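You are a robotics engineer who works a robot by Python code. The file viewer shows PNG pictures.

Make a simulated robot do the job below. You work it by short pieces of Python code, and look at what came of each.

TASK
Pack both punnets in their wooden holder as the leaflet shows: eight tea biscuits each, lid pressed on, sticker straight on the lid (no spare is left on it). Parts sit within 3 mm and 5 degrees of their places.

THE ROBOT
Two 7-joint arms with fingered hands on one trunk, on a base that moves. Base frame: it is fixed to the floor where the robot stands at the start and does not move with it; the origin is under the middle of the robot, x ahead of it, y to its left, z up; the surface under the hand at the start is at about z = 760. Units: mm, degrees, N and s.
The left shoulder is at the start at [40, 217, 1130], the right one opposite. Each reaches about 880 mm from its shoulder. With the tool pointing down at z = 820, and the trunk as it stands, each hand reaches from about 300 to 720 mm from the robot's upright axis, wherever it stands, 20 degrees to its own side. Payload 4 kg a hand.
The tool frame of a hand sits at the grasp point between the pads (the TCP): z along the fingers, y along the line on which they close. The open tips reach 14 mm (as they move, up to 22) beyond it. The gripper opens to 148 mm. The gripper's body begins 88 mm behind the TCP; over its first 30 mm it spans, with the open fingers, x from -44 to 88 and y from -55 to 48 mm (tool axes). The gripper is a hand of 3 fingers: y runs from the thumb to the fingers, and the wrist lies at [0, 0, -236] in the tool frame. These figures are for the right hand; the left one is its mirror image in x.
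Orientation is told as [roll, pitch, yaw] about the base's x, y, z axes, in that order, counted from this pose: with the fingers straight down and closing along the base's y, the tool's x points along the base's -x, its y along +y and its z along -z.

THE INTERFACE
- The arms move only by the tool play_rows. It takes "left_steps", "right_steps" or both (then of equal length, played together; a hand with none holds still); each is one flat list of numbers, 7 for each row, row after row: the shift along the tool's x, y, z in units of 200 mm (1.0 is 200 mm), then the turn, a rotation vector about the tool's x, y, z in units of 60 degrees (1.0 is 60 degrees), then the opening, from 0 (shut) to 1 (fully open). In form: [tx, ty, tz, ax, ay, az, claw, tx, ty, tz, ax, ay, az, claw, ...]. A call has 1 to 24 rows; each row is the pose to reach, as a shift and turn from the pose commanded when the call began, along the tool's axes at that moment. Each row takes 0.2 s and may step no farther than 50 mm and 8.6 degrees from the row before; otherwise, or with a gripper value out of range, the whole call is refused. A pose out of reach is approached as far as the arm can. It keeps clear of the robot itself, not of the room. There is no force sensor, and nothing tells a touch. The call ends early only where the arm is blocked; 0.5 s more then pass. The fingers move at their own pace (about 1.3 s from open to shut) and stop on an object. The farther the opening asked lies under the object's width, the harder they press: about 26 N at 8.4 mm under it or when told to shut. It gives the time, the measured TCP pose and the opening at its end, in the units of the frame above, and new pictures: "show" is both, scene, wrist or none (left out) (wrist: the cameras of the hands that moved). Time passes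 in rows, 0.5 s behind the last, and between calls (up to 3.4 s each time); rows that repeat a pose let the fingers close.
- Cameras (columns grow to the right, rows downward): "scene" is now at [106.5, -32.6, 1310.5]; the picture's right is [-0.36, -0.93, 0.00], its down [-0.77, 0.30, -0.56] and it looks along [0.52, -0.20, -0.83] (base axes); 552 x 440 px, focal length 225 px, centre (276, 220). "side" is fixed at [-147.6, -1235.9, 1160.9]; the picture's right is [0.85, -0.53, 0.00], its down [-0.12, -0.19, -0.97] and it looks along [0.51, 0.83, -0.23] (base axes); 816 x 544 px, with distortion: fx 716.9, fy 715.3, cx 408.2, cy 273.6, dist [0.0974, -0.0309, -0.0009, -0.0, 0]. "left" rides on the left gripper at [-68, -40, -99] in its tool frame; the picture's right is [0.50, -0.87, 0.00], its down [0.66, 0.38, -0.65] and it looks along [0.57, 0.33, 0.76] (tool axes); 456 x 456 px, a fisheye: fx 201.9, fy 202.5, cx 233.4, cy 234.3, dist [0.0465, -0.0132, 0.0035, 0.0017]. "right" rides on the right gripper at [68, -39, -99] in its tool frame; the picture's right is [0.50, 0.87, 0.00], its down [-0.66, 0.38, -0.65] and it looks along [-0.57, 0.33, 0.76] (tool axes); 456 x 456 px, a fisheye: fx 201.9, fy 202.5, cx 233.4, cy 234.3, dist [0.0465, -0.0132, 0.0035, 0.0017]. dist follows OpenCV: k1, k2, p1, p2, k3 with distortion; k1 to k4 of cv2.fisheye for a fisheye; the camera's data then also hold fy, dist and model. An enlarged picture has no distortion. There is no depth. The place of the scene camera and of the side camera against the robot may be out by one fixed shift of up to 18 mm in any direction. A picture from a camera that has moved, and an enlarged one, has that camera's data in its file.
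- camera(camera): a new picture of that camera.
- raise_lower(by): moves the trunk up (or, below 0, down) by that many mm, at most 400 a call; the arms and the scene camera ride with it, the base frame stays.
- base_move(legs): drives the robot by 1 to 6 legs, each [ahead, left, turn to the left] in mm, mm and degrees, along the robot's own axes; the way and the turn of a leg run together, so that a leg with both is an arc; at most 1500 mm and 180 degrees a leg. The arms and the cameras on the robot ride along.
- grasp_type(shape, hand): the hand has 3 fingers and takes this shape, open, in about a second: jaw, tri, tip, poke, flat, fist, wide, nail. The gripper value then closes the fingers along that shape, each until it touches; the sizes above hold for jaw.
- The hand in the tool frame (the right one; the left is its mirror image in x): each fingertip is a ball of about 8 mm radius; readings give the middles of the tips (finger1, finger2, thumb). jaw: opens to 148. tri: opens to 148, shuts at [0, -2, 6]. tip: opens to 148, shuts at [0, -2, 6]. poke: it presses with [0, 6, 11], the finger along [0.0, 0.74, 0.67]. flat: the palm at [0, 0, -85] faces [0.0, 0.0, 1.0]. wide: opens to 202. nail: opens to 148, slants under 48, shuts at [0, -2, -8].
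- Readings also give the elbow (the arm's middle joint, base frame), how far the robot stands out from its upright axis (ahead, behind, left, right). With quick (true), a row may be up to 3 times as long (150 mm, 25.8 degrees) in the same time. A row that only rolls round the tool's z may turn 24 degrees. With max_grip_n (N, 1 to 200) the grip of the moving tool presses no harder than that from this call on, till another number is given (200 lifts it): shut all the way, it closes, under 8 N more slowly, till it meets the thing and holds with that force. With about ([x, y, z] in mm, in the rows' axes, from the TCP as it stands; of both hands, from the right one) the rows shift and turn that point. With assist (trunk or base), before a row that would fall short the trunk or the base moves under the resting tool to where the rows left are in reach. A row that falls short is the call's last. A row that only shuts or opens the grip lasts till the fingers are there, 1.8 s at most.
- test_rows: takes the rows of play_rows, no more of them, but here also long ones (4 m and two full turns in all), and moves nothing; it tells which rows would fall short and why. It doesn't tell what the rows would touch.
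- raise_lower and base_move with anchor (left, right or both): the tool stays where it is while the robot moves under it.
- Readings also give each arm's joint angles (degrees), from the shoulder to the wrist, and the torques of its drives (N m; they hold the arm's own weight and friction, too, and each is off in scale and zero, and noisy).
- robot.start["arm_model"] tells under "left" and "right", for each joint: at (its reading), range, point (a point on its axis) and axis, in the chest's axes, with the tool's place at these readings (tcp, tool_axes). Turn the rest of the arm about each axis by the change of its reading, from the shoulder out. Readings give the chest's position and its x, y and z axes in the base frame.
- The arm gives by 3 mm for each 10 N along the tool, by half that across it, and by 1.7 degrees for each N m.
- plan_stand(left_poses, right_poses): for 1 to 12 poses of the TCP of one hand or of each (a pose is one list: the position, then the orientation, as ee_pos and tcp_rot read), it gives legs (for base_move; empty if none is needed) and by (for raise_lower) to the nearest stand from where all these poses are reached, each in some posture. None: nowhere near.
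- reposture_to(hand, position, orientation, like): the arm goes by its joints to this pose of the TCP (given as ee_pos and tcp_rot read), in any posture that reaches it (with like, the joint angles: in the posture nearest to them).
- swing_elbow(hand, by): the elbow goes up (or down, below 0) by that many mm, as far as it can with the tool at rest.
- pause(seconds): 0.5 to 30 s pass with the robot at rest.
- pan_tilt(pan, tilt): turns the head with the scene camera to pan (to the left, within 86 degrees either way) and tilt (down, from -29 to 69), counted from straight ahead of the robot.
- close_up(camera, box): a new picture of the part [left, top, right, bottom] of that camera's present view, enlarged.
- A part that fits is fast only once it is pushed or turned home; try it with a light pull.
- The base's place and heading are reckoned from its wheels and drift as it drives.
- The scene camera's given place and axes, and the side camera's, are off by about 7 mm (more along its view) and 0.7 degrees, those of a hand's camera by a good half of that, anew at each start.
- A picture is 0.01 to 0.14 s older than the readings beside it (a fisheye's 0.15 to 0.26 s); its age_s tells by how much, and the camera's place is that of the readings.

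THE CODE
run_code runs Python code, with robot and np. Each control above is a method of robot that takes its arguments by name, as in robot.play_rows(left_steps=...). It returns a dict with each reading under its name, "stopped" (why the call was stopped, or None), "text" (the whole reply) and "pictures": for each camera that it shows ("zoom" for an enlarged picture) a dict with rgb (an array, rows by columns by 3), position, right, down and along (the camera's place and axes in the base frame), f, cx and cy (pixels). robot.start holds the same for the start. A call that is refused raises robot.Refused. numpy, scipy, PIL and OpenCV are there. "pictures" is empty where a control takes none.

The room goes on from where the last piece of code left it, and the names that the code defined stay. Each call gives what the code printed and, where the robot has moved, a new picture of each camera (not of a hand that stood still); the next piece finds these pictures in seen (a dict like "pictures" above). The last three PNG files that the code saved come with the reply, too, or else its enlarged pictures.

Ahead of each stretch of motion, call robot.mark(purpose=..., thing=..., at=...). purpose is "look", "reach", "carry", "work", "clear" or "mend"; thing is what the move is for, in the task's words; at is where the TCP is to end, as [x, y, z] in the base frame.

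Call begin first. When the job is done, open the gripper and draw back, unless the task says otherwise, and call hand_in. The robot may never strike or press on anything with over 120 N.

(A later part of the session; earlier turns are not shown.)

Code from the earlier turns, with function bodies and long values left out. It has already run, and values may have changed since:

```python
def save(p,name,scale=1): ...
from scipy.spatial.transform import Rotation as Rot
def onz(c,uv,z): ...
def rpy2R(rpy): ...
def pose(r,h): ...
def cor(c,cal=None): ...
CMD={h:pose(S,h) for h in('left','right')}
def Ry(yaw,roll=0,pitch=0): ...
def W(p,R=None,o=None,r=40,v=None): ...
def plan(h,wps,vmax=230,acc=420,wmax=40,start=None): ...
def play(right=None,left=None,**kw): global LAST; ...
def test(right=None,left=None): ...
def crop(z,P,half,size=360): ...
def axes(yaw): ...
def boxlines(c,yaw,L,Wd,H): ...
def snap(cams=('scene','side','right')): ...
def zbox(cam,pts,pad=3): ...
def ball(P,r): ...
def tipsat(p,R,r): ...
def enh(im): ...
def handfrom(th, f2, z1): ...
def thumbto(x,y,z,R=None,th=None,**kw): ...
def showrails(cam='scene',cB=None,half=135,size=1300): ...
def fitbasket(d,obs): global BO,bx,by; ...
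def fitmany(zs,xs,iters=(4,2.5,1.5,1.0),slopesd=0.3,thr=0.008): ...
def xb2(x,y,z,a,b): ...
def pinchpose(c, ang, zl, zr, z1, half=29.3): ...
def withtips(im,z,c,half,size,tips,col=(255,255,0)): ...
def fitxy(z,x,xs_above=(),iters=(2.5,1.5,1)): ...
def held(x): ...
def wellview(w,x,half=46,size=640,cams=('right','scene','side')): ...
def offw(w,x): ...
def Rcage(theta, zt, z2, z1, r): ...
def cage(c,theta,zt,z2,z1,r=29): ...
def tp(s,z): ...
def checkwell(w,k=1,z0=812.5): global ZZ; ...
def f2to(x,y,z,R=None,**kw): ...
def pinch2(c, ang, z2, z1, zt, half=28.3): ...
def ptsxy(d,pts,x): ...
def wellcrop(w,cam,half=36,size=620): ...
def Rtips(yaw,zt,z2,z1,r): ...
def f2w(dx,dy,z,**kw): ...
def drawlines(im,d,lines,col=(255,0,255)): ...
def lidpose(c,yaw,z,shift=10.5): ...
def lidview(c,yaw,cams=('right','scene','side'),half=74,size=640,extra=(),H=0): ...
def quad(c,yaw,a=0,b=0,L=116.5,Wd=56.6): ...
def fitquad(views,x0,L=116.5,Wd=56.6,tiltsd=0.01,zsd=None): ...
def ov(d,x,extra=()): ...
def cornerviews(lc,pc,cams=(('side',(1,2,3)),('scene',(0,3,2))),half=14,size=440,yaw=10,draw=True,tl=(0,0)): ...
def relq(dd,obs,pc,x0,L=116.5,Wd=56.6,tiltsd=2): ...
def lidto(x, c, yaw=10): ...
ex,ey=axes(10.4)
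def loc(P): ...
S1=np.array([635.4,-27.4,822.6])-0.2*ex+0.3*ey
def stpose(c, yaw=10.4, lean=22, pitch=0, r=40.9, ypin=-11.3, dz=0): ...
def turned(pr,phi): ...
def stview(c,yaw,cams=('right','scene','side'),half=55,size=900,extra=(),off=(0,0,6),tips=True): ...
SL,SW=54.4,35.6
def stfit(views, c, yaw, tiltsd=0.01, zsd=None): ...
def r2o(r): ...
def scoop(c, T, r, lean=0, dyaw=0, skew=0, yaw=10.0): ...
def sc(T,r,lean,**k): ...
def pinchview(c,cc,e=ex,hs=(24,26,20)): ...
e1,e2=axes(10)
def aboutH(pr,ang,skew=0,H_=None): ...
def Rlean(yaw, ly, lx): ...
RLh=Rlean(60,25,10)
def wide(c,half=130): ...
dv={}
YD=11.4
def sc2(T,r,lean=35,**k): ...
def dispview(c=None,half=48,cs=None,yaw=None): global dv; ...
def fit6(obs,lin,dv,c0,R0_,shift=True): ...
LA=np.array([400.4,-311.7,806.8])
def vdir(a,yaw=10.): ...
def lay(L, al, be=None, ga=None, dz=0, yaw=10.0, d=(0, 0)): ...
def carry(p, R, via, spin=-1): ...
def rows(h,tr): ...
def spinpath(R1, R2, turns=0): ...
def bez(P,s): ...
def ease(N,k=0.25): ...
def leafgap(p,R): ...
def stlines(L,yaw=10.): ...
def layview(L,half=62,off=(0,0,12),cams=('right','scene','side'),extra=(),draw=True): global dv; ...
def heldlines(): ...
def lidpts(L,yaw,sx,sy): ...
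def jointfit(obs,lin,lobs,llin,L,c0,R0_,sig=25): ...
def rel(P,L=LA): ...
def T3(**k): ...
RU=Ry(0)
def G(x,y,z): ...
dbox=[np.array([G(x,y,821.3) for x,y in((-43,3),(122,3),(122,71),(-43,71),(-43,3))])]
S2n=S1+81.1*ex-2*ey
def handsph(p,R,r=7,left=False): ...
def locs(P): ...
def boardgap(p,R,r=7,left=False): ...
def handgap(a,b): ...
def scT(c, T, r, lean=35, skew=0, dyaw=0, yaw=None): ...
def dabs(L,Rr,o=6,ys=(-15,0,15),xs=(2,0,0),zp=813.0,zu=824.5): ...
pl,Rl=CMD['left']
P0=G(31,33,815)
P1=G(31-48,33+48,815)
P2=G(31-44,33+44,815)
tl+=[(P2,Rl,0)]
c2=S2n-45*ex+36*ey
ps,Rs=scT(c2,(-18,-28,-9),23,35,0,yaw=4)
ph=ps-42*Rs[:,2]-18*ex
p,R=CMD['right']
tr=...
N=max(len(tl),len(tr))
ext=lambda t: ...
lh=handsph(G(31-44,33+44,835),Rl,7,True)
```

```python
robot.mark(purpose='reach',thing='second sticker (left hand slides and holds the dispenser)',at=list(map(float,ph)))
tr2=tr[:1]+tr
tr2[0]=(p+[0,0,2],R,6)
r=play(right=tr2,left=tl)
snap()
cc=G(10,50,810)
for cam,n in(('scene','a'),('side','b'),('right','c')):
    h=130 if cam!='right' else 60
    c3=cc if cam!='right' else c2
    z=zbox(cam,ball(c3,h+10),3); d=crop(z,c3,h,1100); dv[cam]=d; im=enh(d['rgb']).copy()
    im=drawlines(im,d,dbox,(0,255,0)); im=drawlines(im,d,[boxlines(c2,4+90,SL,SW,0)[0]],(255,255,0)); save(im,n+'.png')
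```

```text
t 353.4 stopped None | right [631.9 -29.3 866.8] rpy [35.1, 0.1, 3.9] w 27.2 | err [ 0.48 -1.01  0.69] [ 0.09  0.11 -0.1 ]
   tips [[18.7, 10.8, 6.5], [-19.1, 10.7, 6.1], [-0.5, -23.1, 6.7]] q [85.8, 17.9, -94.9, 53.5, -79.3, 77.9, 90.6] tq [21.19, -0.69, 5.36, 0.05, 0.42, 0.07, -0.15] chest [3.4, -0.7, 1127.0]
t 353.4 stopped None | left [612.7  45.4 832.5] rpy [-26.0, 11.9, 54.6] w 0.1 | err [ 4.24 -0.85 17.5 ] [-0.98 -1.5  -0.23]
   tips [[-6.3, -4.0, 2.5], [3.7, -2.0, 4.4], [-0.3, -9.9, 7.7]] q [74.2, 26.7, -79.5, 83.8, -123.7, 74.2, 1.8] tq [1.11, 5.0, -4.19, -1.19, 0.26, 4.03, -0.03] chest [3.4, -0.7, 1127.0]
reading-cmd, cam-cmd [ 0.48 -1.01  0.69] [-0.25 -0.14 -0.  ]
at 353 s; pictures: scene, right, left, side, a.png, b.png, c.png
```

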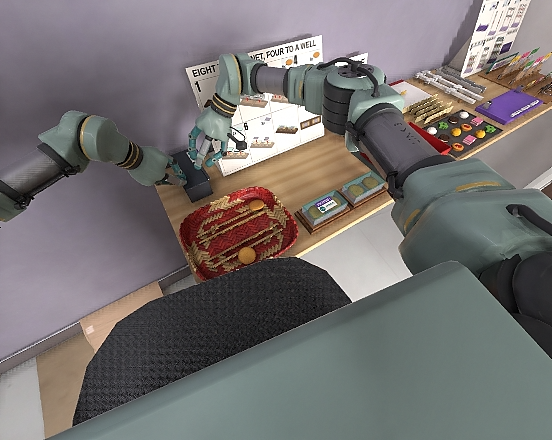

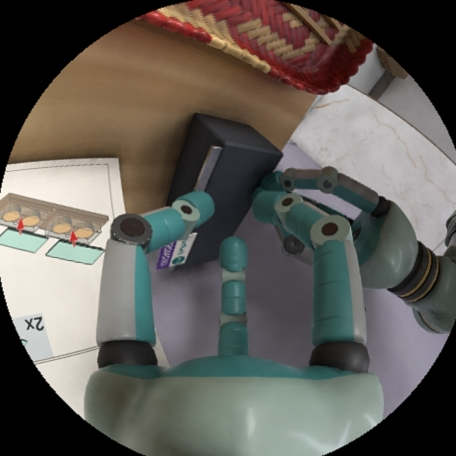

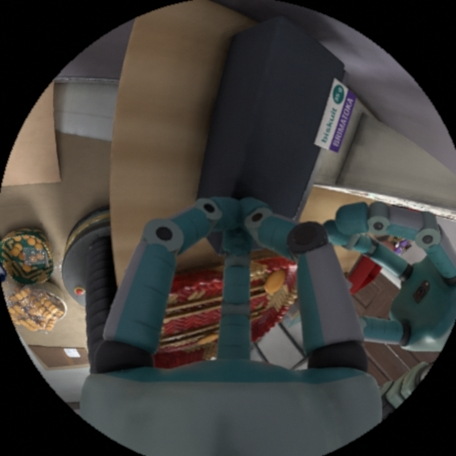

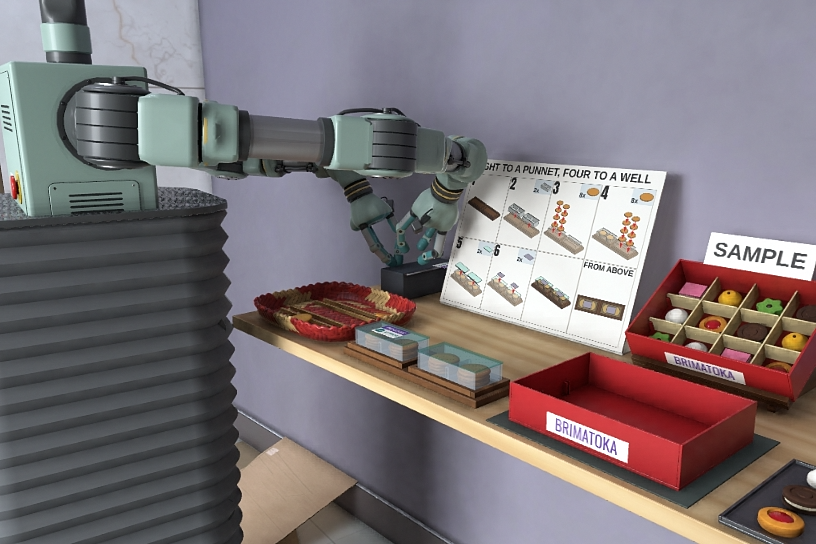

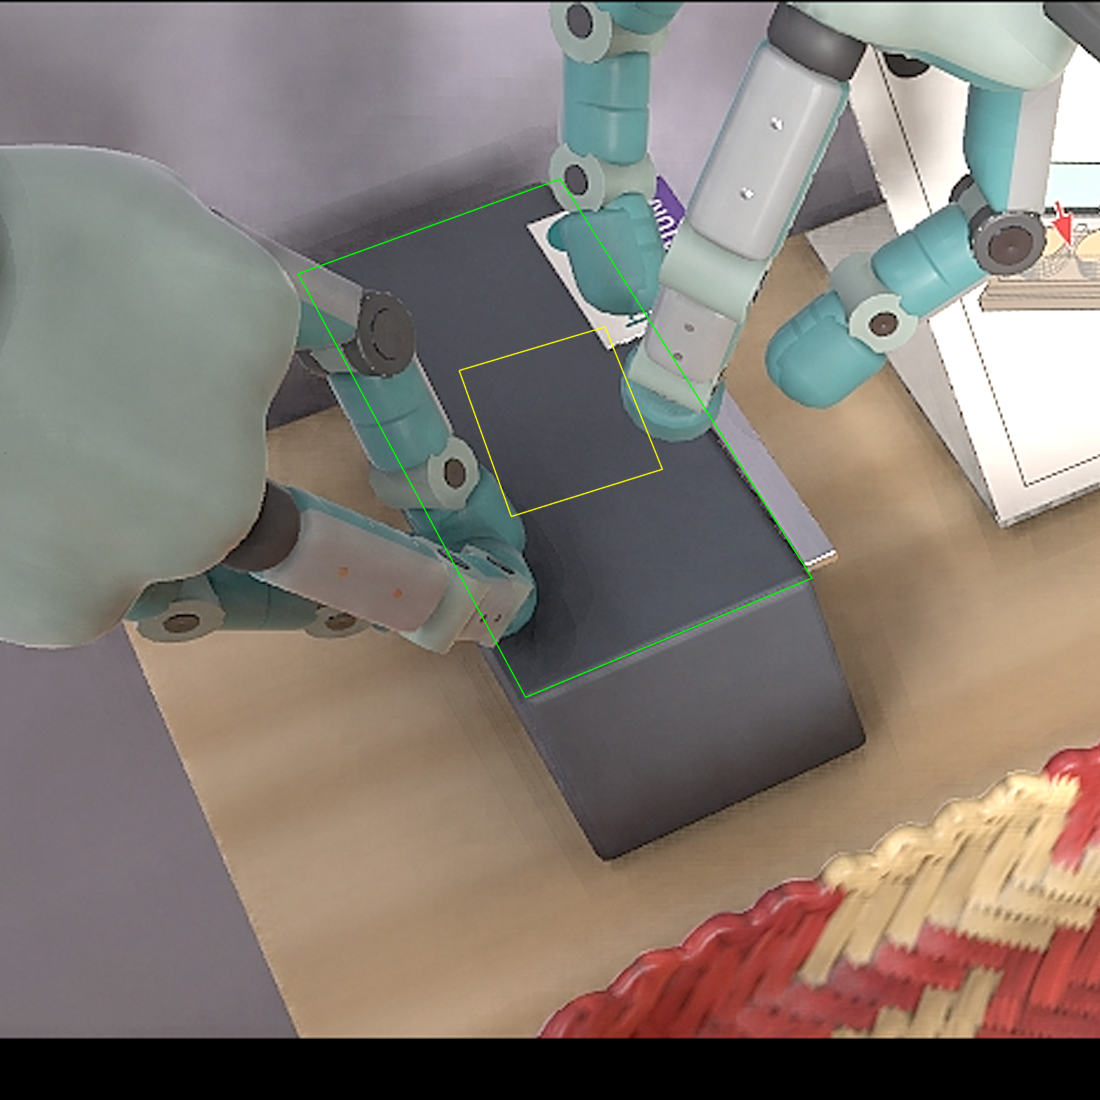

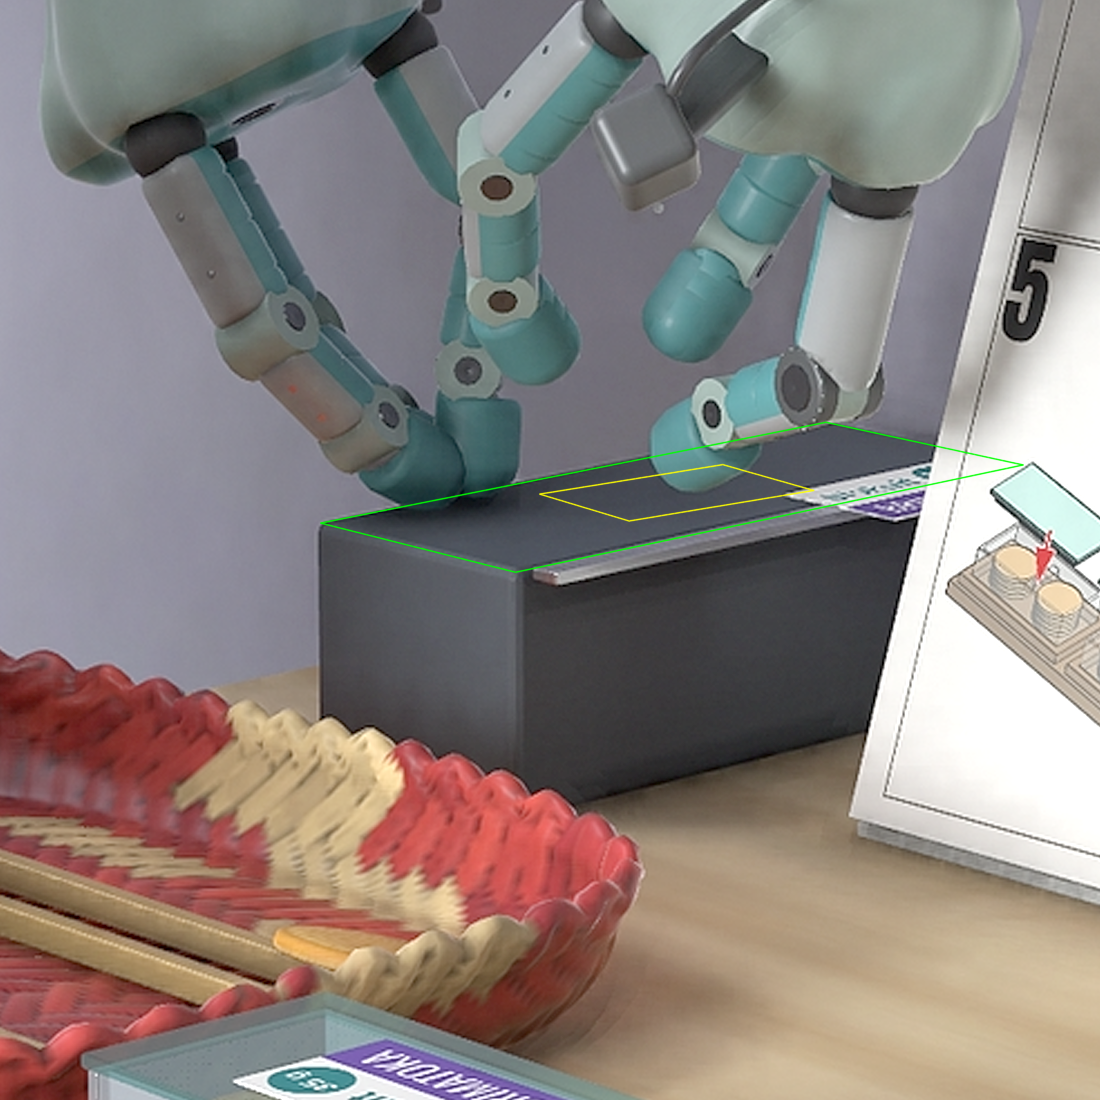

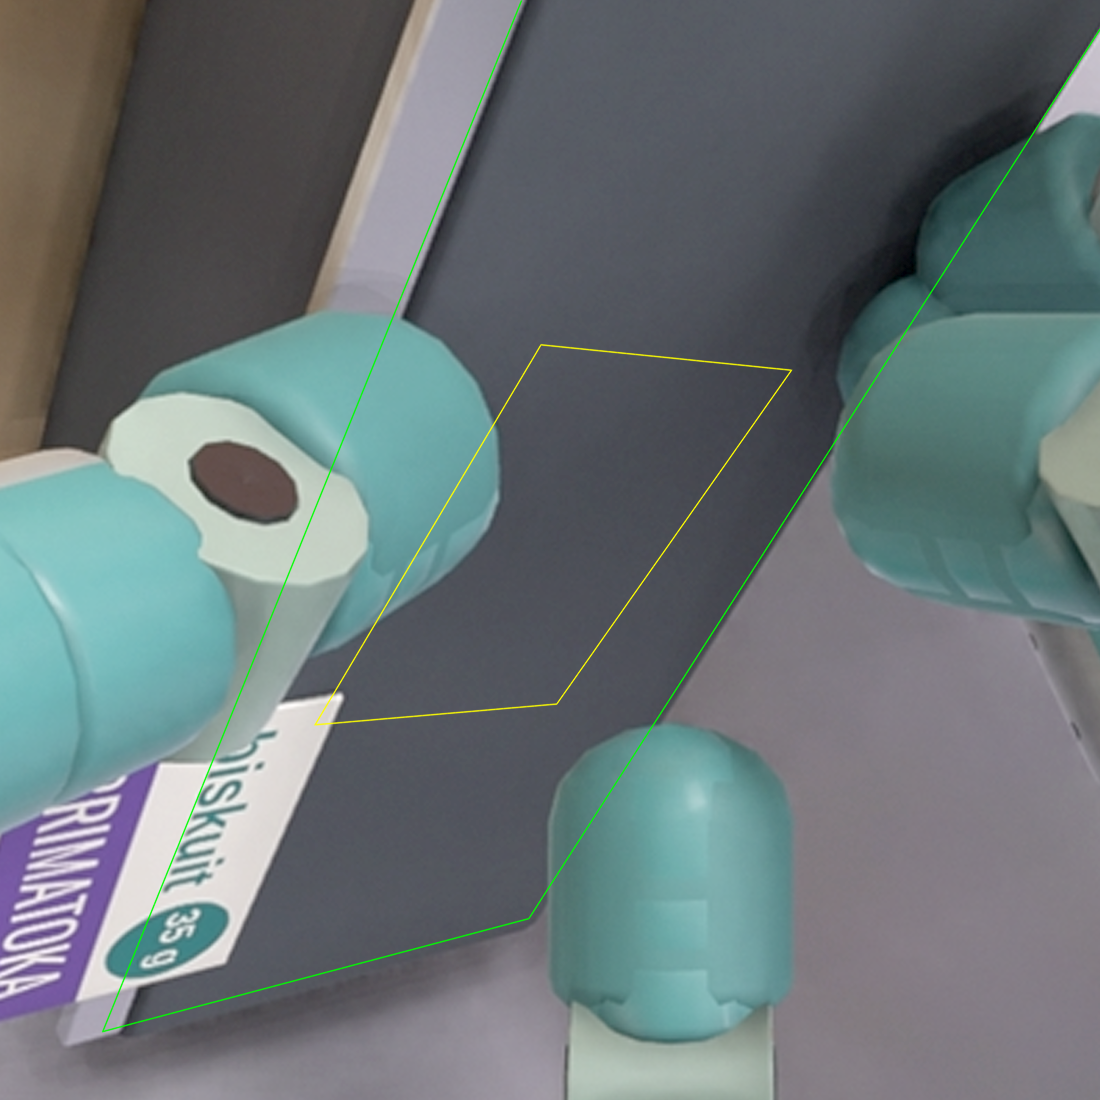

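```python
pl,Rl=CMD['left']; p,R=CMD['right']
RG=Ry(11.4); PG=G(22,51.5,810)
tl=plan('left',[W(pl+[0,0,45],Rl,20,r=18,v=90),W(PG+[0,0,52]+8*ey,RG,134,r=20),W(PG,RG,134,v=60)],wmax=40)
pb=p-42*ex-48*ey+[0,0,12]
tr=plan('right',[W(pb,R,r2o(23))],vmax=90)
N=max(len(tl),len(tr)); ext=lambda t:t+[t[-1]]*(N-len(t)); print(len(tl),len(tr))
print([float(handgap(handsph(a[0],a[1],a[2]/2+8),handsph(b[0],b[1],b[2]/2+8,True))) for a,b in zip(ext(tr),ext(tl))])
print([float(boardgap(a[0],a[1],a[2]/2+8)[0]) for a in tr])
print([tuple(map(float,boardgap(a[0],a[1],a[2]/2+8,True))) for a in tl])
for b in tl: print(np.round(locs(tipsat(b[0],b[1],b[2]/2+8))).astype(int).tolist())
PS=PG-45*ex+42*ey; RS2=Ry(5.4)
ts=plan('left',[W(PS,RS2,0,v=50)],start=(PG,RG,0),acc=150)
print([float(handgap(handsph(pb,R,23),handsph(b[0],b[1],57,True))) for b in ts])
test(right=tr,left=tl+ts)
```

```text
15 5
[39.2, 51.8, 62.1, 71.0, 69.0, 59.3, 49.5, 39.7, 30.0, 23.3, 21.9, 24.0, 27.9, 32.1, 34.7]
[29.6, 30.0, 31.3, 38.2, 42.6]
[(111.6, 74.2), (111.9, 74.2), (107.4, 69.7), (99.3, 61.9), (87.5, 52.8), (74.7, 44.6), (61.4, 37.9), (48.8, 33.8), (37.9, 32.2), (31.6, 32.7), (26.7, 30.9), (22.5, 29.3), (19.8, 29.3), (17.4, 29.3), (16.1, 29.3)]
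[[-21, 71, 818], [-10, 83, 814], [-5, 69, 822]]
[[-25, 70, 835], [-9, 87, 830], [-2, 66, 841]]
[[-26, 67, 850], [-3, 89, 843], [5, 61, 858]]
[[-31, 66, 851], [3, 94, 844], [10, 54, 862]]
[[-36, 67, 852], [13, 99, 845], [16, 44, 865]]
[[-40, 70, 853], [25, 102, 847], [21, 32, 866]]
[[-43, 74, 852], [39, 104, 848], [25, 19, 865]]
[[-45, 80, 852], [54, 104, 849], [26, 7, 862]]
[[-47, 88, 851], [69, 103, 850], [24, -5, 857]]
[[-47, 94, 850], [79, 100, 850], [21, -12, 852]]
[[-45, 95, 846], [85, 97, 846], [22, -16, 846]]
[[-44, 93, 835], [86, 95, 835], [23, -19, 835]]
[[-44, 91, 823], [86, 93, 823], [23, -21, 823]]
[[-44, 89, 811], [86, 91, 811], [23, -22, 811]]
[[-44, 88, 804], [86, 90, 804], [23, -23, 804]]
[37.3, 36.0, 35.2, 36.3, 39.2, 43.8, 48.8, 50.7]
23 rows: every row is in reach
left fingertips at the last pose, as now bent (base frame): [[601.0, 61.0, 806.0], [591.0, 61.0, 805.0], [596.0, 54.0, 801.0]]
right fingertips at the last pose, as now bent (base frame): [[579.0, -72.0, 879.0], [617.0, -70.0, 879.0], [600.0, -99.0, 860.0]]
at 353 s; pictures: scene, side
```

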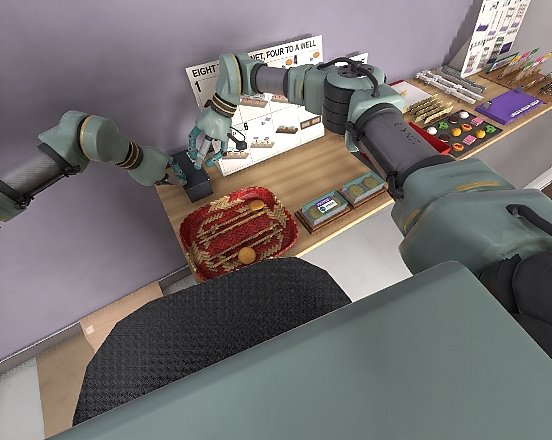

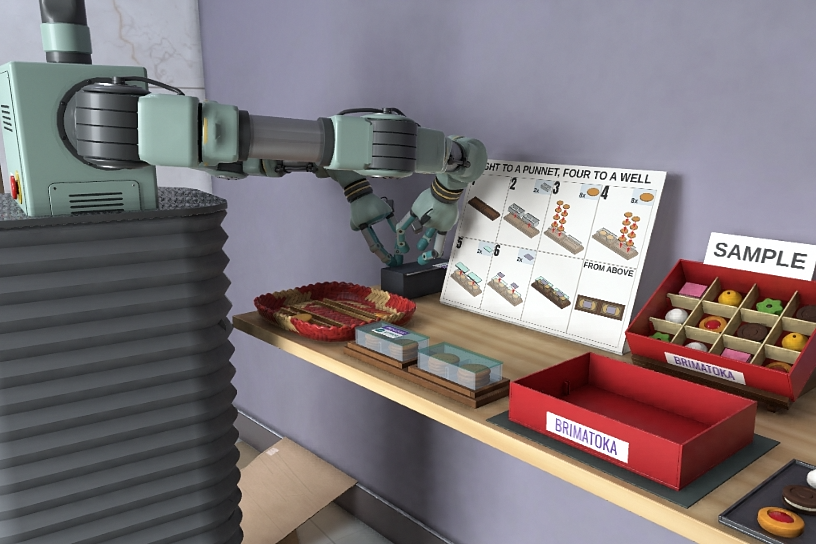

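```python
robot.mark(purpose='mend',thing='sticker dispenser (grip it to slide it out from behind the leaflet)',at=list(map(float,PG)))
r=play(right=tr,left=tl)
if not r['stopped'] and np.linalg.norm(pose(r,'left')[0]-PG)<5:
    r=play(left=[(PG,RG,40)])
snap(('scene','side','right','left'))
def dview(cc,h=130,extra=(),cams=('scene','side'),size=1100):
    for cam,n in zip(cams,'abc'):
        z=zbox(cam,ball(cc,h+10),3); d=crop(z,cc,h,size); dv[cam]=d; im=enh(d['rgb']).copy()
        im=drawlines(im,d,dbox,(0,255,0)); im=drawlines(im,d,list(extra),(255,255,0)); save(im,n+'.png')
dview(G(10,50,810))
```

```text
t 357.7 stopped None | right [597.3 -83.8 877.9] rpy [35.1, 0.1, 3.9] w 27.2 | err [-1.47 -0.72 -0.21] [ 0.09  0.11 -0.1 ]
   tips [[18.7, 10.8, 6.5], [-19.1, 10.7, 6.1], [-0.5, -23.1, 6.7]] q [87.2, 29.9, -95.0, 69.9, -80.4, 75.5, 95.9] tq [20.2, 0.34, 6.17, 0.5, 0.34, -0.03, -0.1] chest [6.9, -0.9, 1126.8]
t 357.7 stopped None | left [645.4  31.1 808.4] rpy [-0.1, -0.3, 11.5] w 133.8 | err [-2.09  3.62 -1.6 ] [-0.04 -0.31  0.1 ]
   tips [[-64.2, 36.8, 6.6], [65.1, 38.3, 5.8], [-0.1, -75.2, 5.6]] q [85.7, -2.2, -101.5, 35.1, -112.0, 95.1, -70.1] tq [23.02, 1.17, 5.46, -0.58, -0.14, 0.08, -0.02] chest [6.9, -0.9, 1126.8]
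t 359.2 stopped None | left [646.3  30.2 807.8] rpy [0.1, -0.1, 11.5] w 80.5 | err [-1.19  2.72 -2.2 ] [ 0.12 -0.08  0.1 ]
   tips [[-27.7, 25.3, 3.6], [27.6, 24.8, 4.5], [-0.2, -60.9, 5.1]] q [85.7, -2.5, -101.7, 34.5, -112.1, 95.4, -70.3] tq [22.81, 1.0, 5.07, -2.02, -0.11, 0.38, -0.09] chest [7.0, -0.9, 1125.6]
reading-cmd, cam-cmd [-1.17 -1.12 -0.61] [-1.37  0.05 -0.95]
at 359 s; pictures: scene, right, left, side, a.png, b.png
```

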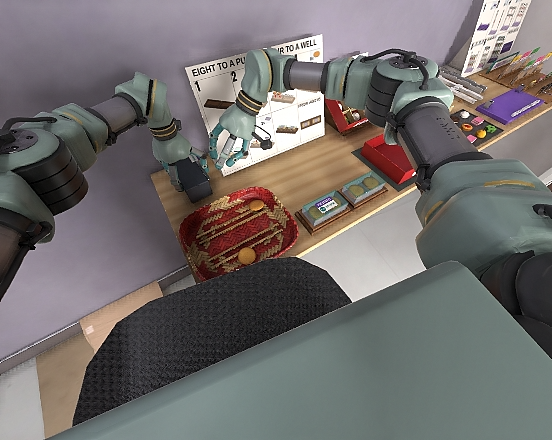

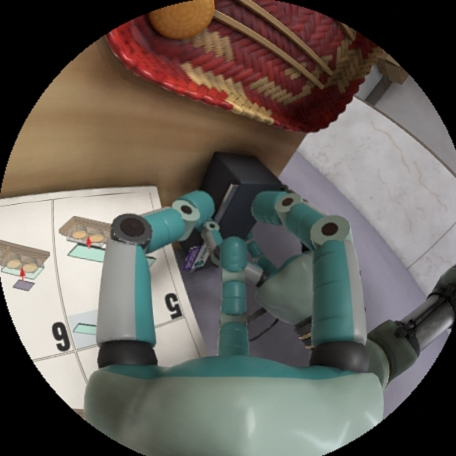

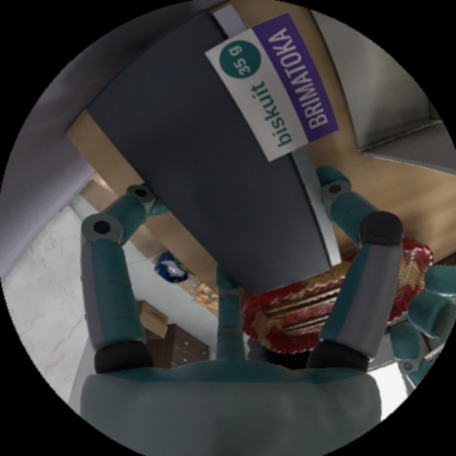

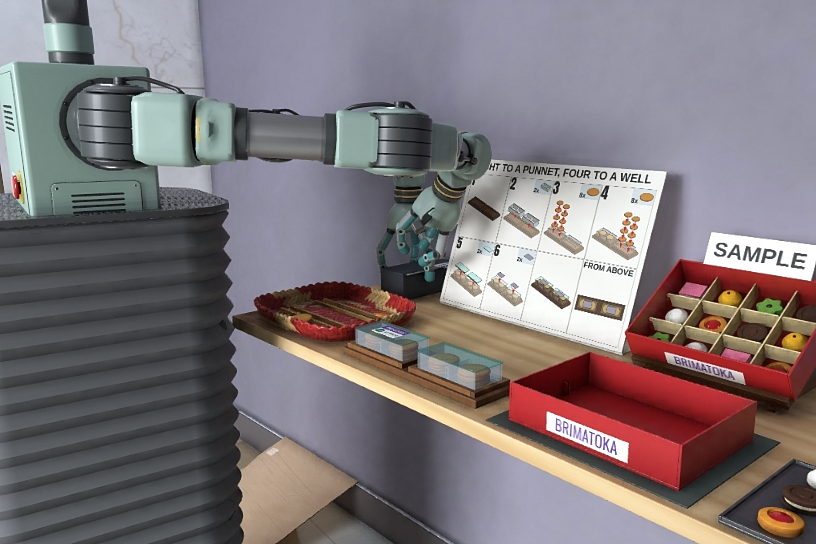

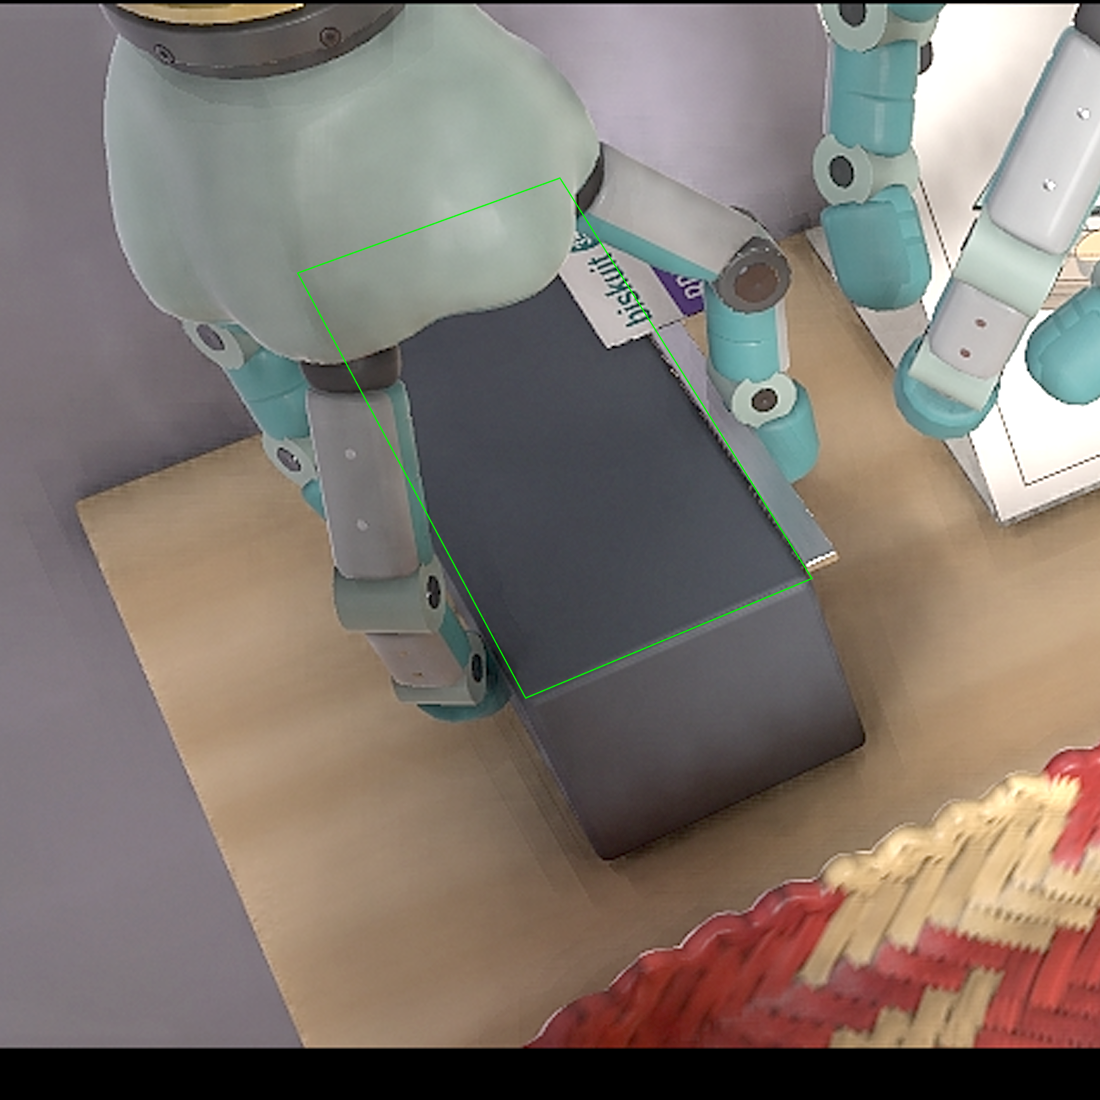

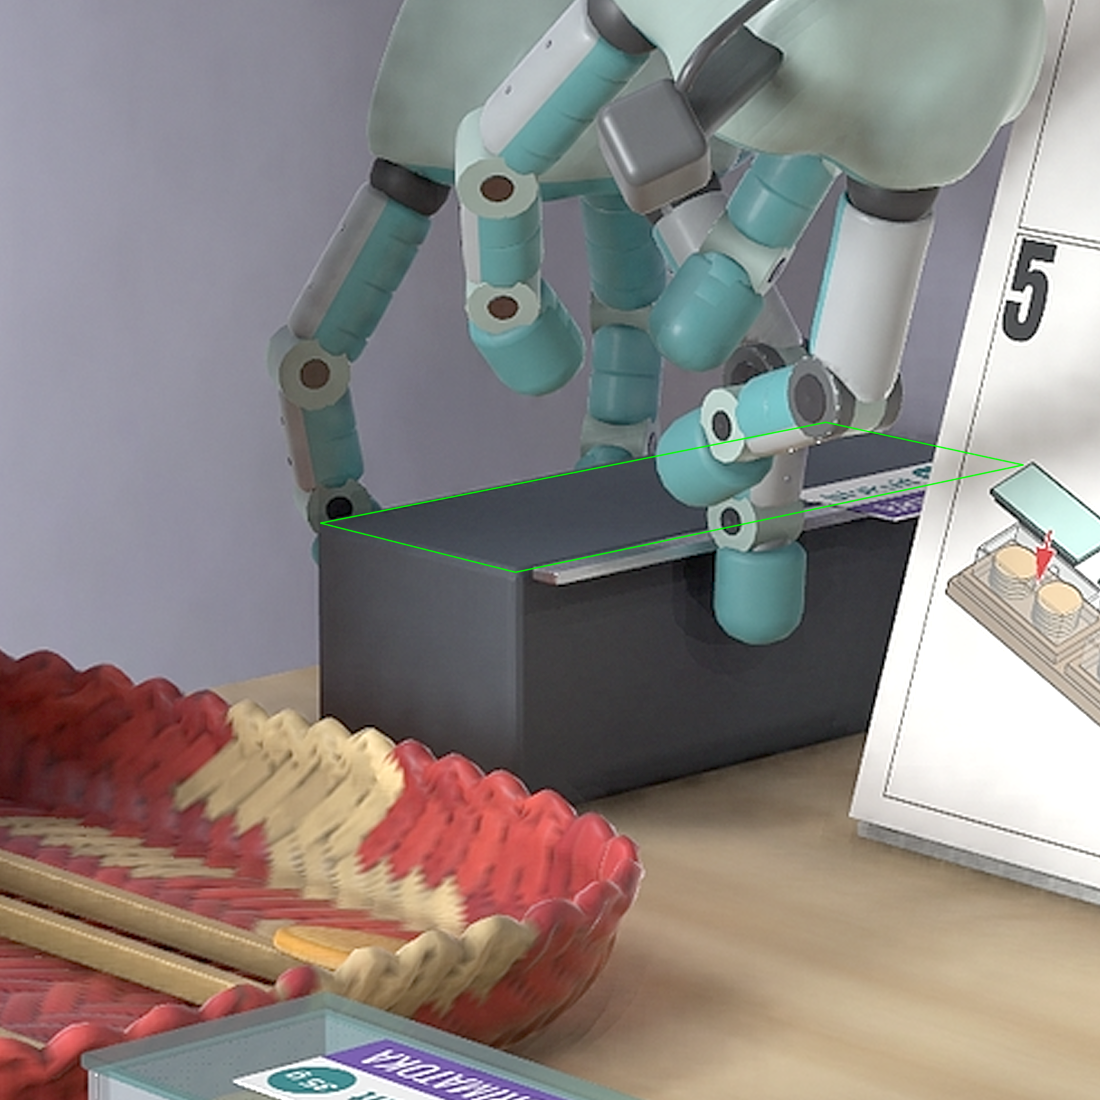

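```python
PS=PG-46*ex+46*ey; RS2=Ry(5.4)
ts=plan('left',[W(PS+[0,0,3],RS2,40,v=50)],acc=150)
robot.mark(purpose='work',thing='sticker dispenser (slide it out from behind the leaflet)',at=list(map(float,PS+[0,0,3])))
r=play(left=ts)
snap(('scene','side','right','left'))
Qd=Rot.from_euler('z',-6,degrees=True).as_matrix(); mv=lambda P:(np.array(P)-PG)@Qd.T+PS
c2=mv(S2n)
dview(G(-10,60,810),extra=[mv(dbox[0]),boxlines(c2,5.4+90,SL,SW,0)[0]])
```

```text
t 361.7 stopped None | left [594.1  67.7 808.6] rpy [0.3, -0.3, 5.1] w 75.6 | err [ 0.16  3.28 -4.4 ] [ 0.33 -0.27 -0.3 ]
   tips [[-25.0, 23.3, 3.4], [23.1, 25.1, 3.6], [-0.2, -60.9, 5.1]] q [87.9, 13.0, -102.1, 67.4, -115.4, 92.6, -57.9] tq [24.23, 2.68, 7.6, -0.83, 0.49, 1.19, 0.09] chest [8.0, -0.1, 1126.5]
reading-cmd, cam-cmd [-0.87 -1.12  0.39] [-1.17  0.24 -0.96]
at 362 s; pictures: scene, left, side, a.png, b.png
```

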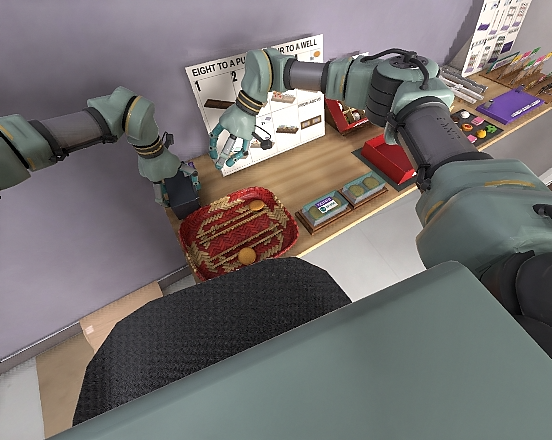

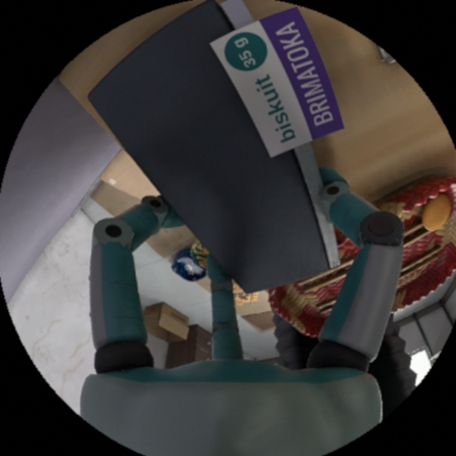

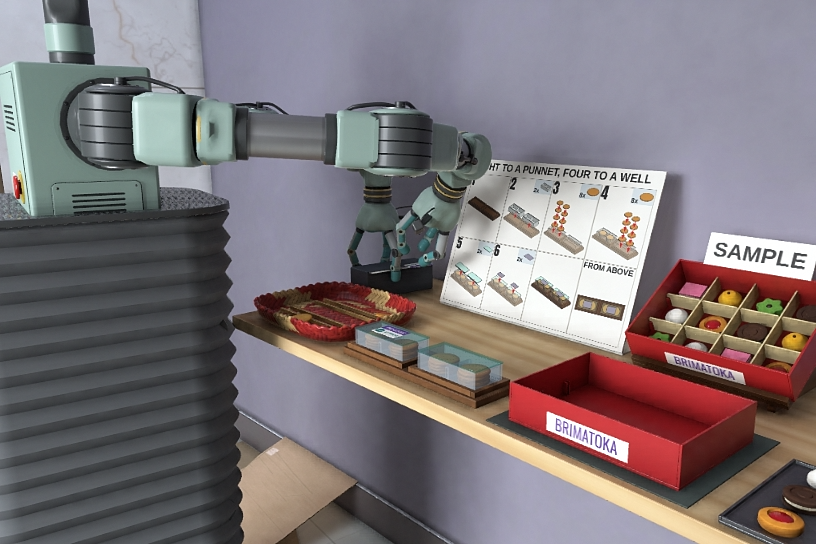

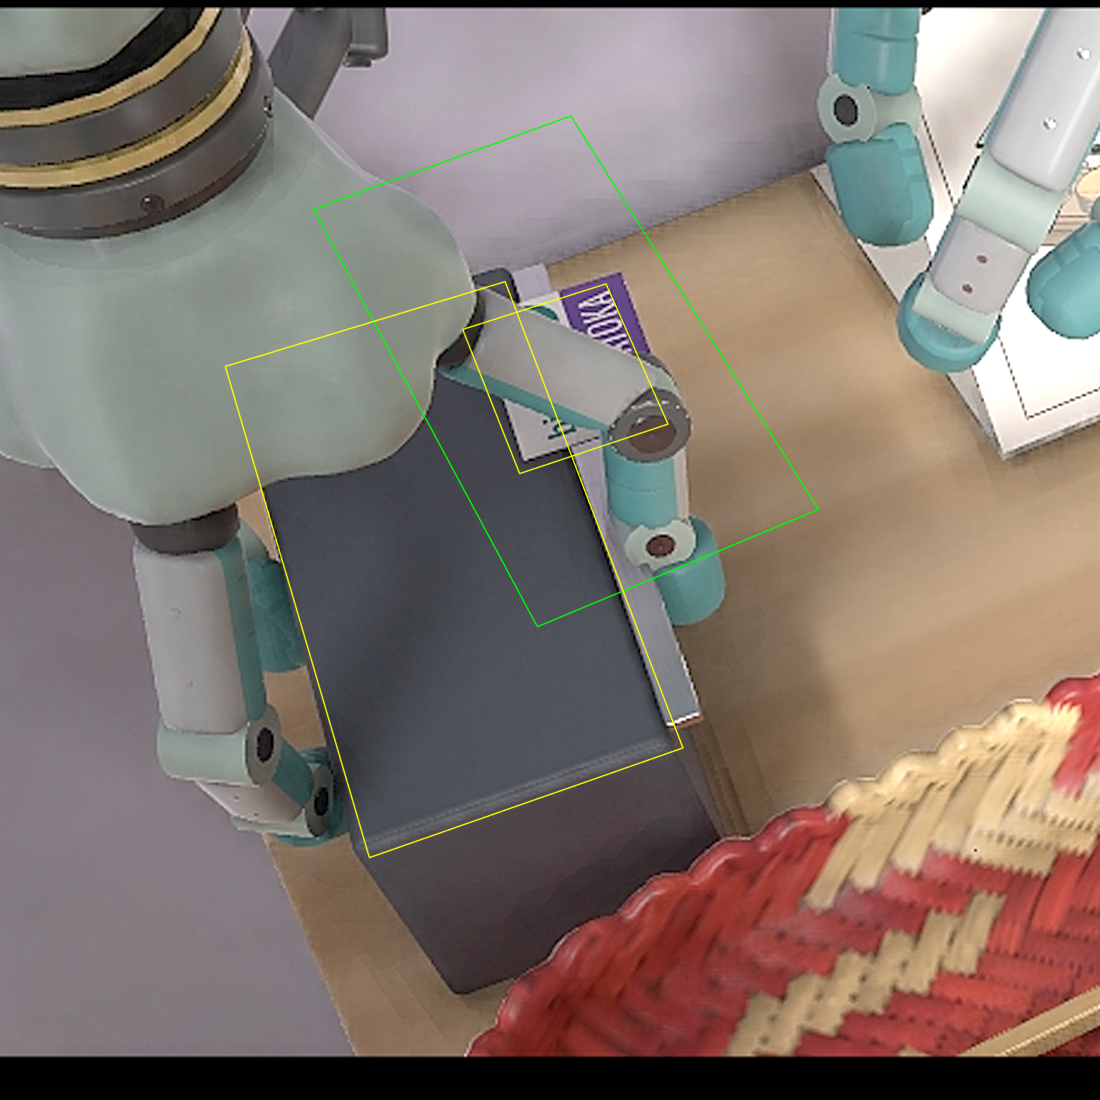

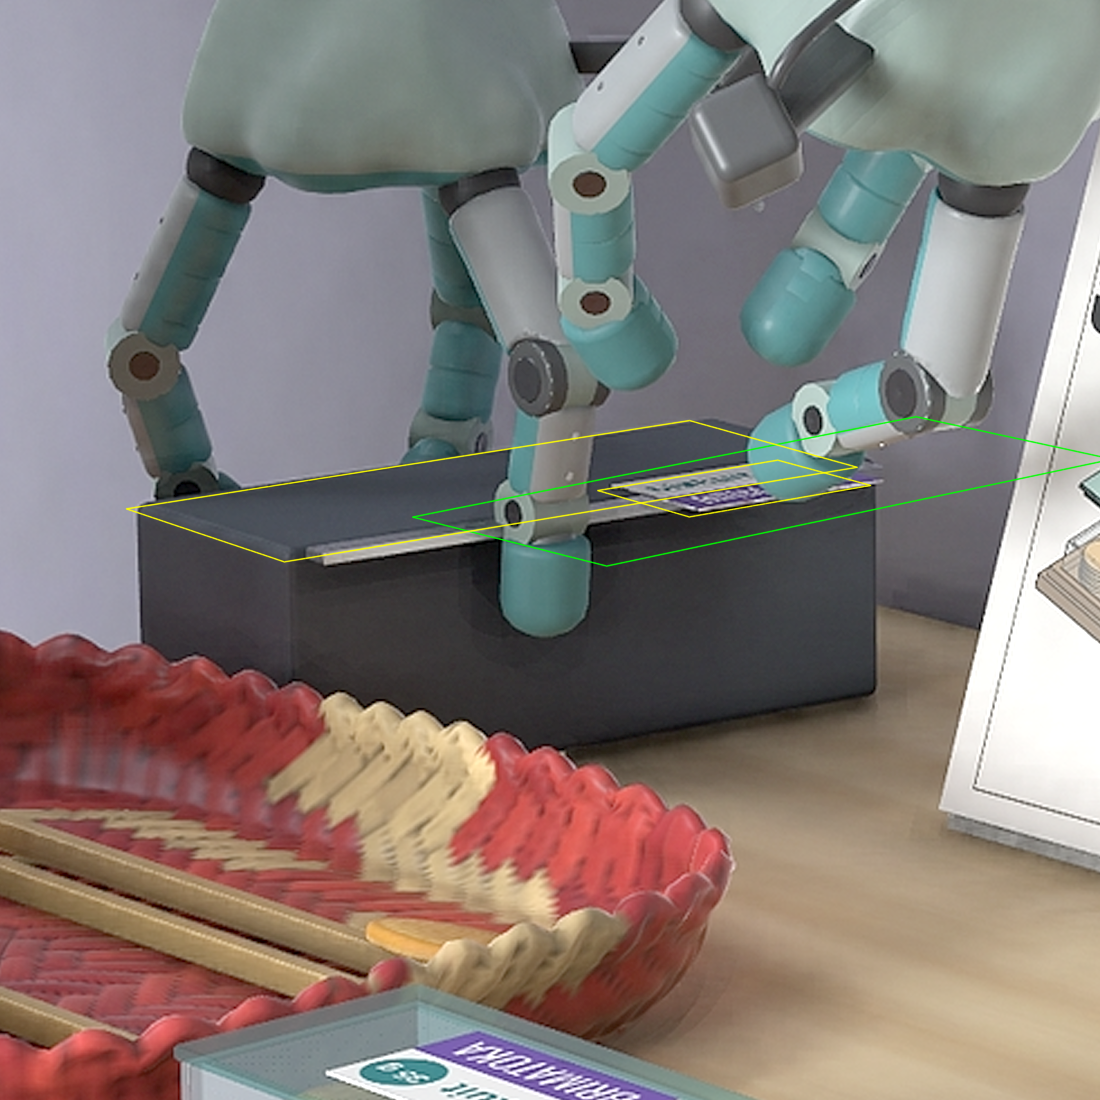

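```python
cs=cor(dv['scene'])
A=onz(cs,(621,273),822.6); B=onz(cs,(527,461),822.6); print(loc(A),loc(B),np.linalg.norm(A-B),np.hypot(SL,SW))
yawD=np.degrees(np.arctan2((A-B)[1],(A-B)[0]))+np.degrees(np.arctan2(SW,SL)); print('yaw diag',yawD)
r1=onz(cs,(700,715),821.8); r2=onz(cs,(546,264),821.8); print('rail',loc(r1),loc(r2),np.degrees(np.arctan2(*(r2-r1)[[1,0]])))
c2=(A+B)/2; Y2=np.degrees(np.arctan2(*(r2-r1)[[1,0]])); a2,b2=axes(Y2); print(loc(c2))
D=lambda x,y,z: c2*[1,1,0]+x*a2+y*b2+[0,0,z]
RLh2=Rot.from_euler('z',Y2-11.4,degrees=True).as_matrix()@RLh
for lx in(-55,-60,-65):
    lh=handsph(D(lx,36,835),RLh2,7,True)
    for lean,skew in((35,0),(35,4),(32,3)):
        print(lx,lean,skew,[(float(handgap(handsph(*scT(c2,T,rr,lean,skew,yaw=Y2),rr),lh)),float(boardgap(*scT(c2,T,rr,lean,skew,yaw=Y2),rr)[0])) for T,rr in(((-18,-28,-9),23),((-18,-16,0),7),((-13,-17,21),7))])
```

```text
[ 56.5  13.5 822.6] [  6.6  55.4 822.6] 65.10504255444856 65.0132294229413
yaw diag 3.5531425074511667
rail [-87.4  49.5 821.8] [ 70.5  28.1 821.8] 2.6777732047731004
[ 31.6  34.4 822.6]
-55 35 0 [(7.7, 15.3), (13.2, 18.4), (13.0, 18.7)]
-55 35 4 [(8.3, 16.4), (13.5, 19.6), (13.1, 19.9)]
-55 32 3 [(7.1, 17.4), (12.3, 20.6), (11.9, 21.0)]
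-60 35 0 [(7.2, 15.3), (13.7, 18.4), (13.5, 18.7)]
-60 35 4 [(7.9, 16.4), (13.8, 19.6), (13.4, 19.9)]
-60 32 3 [(6.4, 17.4), (12.6, 20.6), (12.2, 21.0)]
-65 35 0 [(7.1, 15.3), (14.8, 18.4), (14.5, 18.7)]
-65 35 4 [(7.4, 16.4), (14.7, 19.6), (14.3, 19.9)]
-65 32 3 [(5.6, 17.4), (13.5, 20.6), (13.2, 21.0)]
at 362 s; pictures: none, as the robot has not moved
```

```python
Y2=3.0; a2,b2=axes(Y2); RLh2=Rot.from_euler('z',Y2-11.4,degrees=True).as_matrix()@RLh
pl,Rl=CMD['left']; pl0=pl+[0,0,-3]
tl=[(pl0,Rl,62),(pl0,Rl,90),(pl0,Rl,112),(pl0,Rl,126)]
PH=D(-58,34.5,828)
tl+=plan('left',[W(pl0+[0,0,50],Rl,126,r=14,v=90),W(PH+[0,0,34],RLh2,0,r=12),W(PH,RLh2,0,v=40)],start=tl[-1],wmax=42)
ps,Rs=scT(c2,(-18,-28,-9),23,35,1,yaw=Y2)
ph=ps-24*Rs[:,2]-3*b2
p,R=CMD['right']
tr=plan('right',[W(ph-8*ex+[0,0,8],None,None,r=8),W(ph,Rs,r2o(23),v=40)],vmax=70)
tr=[(p,R,r2o(23))]*(len(tl)-len(tr))+tr
gp=[float(handgap(handsph(a[0],a[1],a[2]/2+8),handsph(b[0],b[1],b[2]/2+8,True))) for a,b in zip(tr,tl)]
gb=[float(boardgap(a[0],a[1],a[2]/2+8)[0]) for a in tr]
print(len(tl),gp,gb)
print([int(tipsat(b[0],b[1],b[2]/2+8)[:,2].min()) for b in tl],[int(b[2]) for b in tl])
assert min(gp)>10 and min(gb)>10
robot.mark(purpose='reach',thing='second sticker',at=list(map(float,ph)))
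r=play(right=tr,left=tl)
snap(('scene','side','right'))
ims,ds=stview(c2,Y2,half=55,size=1000,off=tuple(-14*a2-6*b2+[0,0,10]))
for im,n in zip(ims,'abc'): save(im,n+'.png')
```

```text
19 [61.9, 56.1, 51.5, 48.7, 45.8, 42.4, 38.4, 39.5, 46.2, 55.0, 63.5, 65.2, 61.5, 56.1, 48.2, 34.3, 23.7, 20.4, 19.9] [42.6, 42.6, 42.6, 42.6, 42.6, 42.6, 42.6, 42.6, 42.6, 42.6, 42.6, 38.2, 32.5, 30.2, 30.3, 30.6, 25.4, 20.3, 15.8]
[804, 804, 804, 804, 812, 829, 846, 849, 849, 848, 848, 848, 848, 849, 848, 841, 833, 825, 819] [62, 90, 112, 126, 126, 126, 126, 116, 99, 78, 58, 38, 19, 5, 0, 0, 0, 0, 0]
t 368.6 stopped None | right [643.8 -18.  852.1] rpy [35.2, -0.8, 3.1] w 27.2 | err [ 0.92 -0.12  0.74] [0.19 0.21 0.1 ]
   tips [[18.7, 10.8, 6.5], [-19.1, 10.7, 6.1], [-0.5, -23.1, 6.7]] q [83.9, 14.9, -94.5, 48.2, -79.3, 76.8, 88.8] tq [21.27, -0.53, 5.02, 0.5, 0.35, -0.02, -0.11] chest [4.7, 0.6, 1125.9]
t 368.6 stopped None | left [595.8  48.5 835.3] rpy [-24.4, 12.2, 46.7] w 0.0 | err [-4.45  4.66  7.3 ] [-0.33  0.   -0.06]
   tips [[-4.8, 0.9, 4.8], [6.5, 0.7, 5.8], [0.3, -7.4, 6.1]] q [75.3, 27.5, -80.3, 83.7, -118.2, 76.4, -8.7] tq [13.03, 2.75, 3.96, -1.12, -1.26, -0.69, 0.0] chest [4.7, 0.6, 1125.9]
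reading-cmd, cam-cmd [ 0.92 -0.12  0.74] [-1.41 -0.17 -0.8 ]
at 369 s; pictures: scene, right, left, side, a.png, b.png, c.png
```

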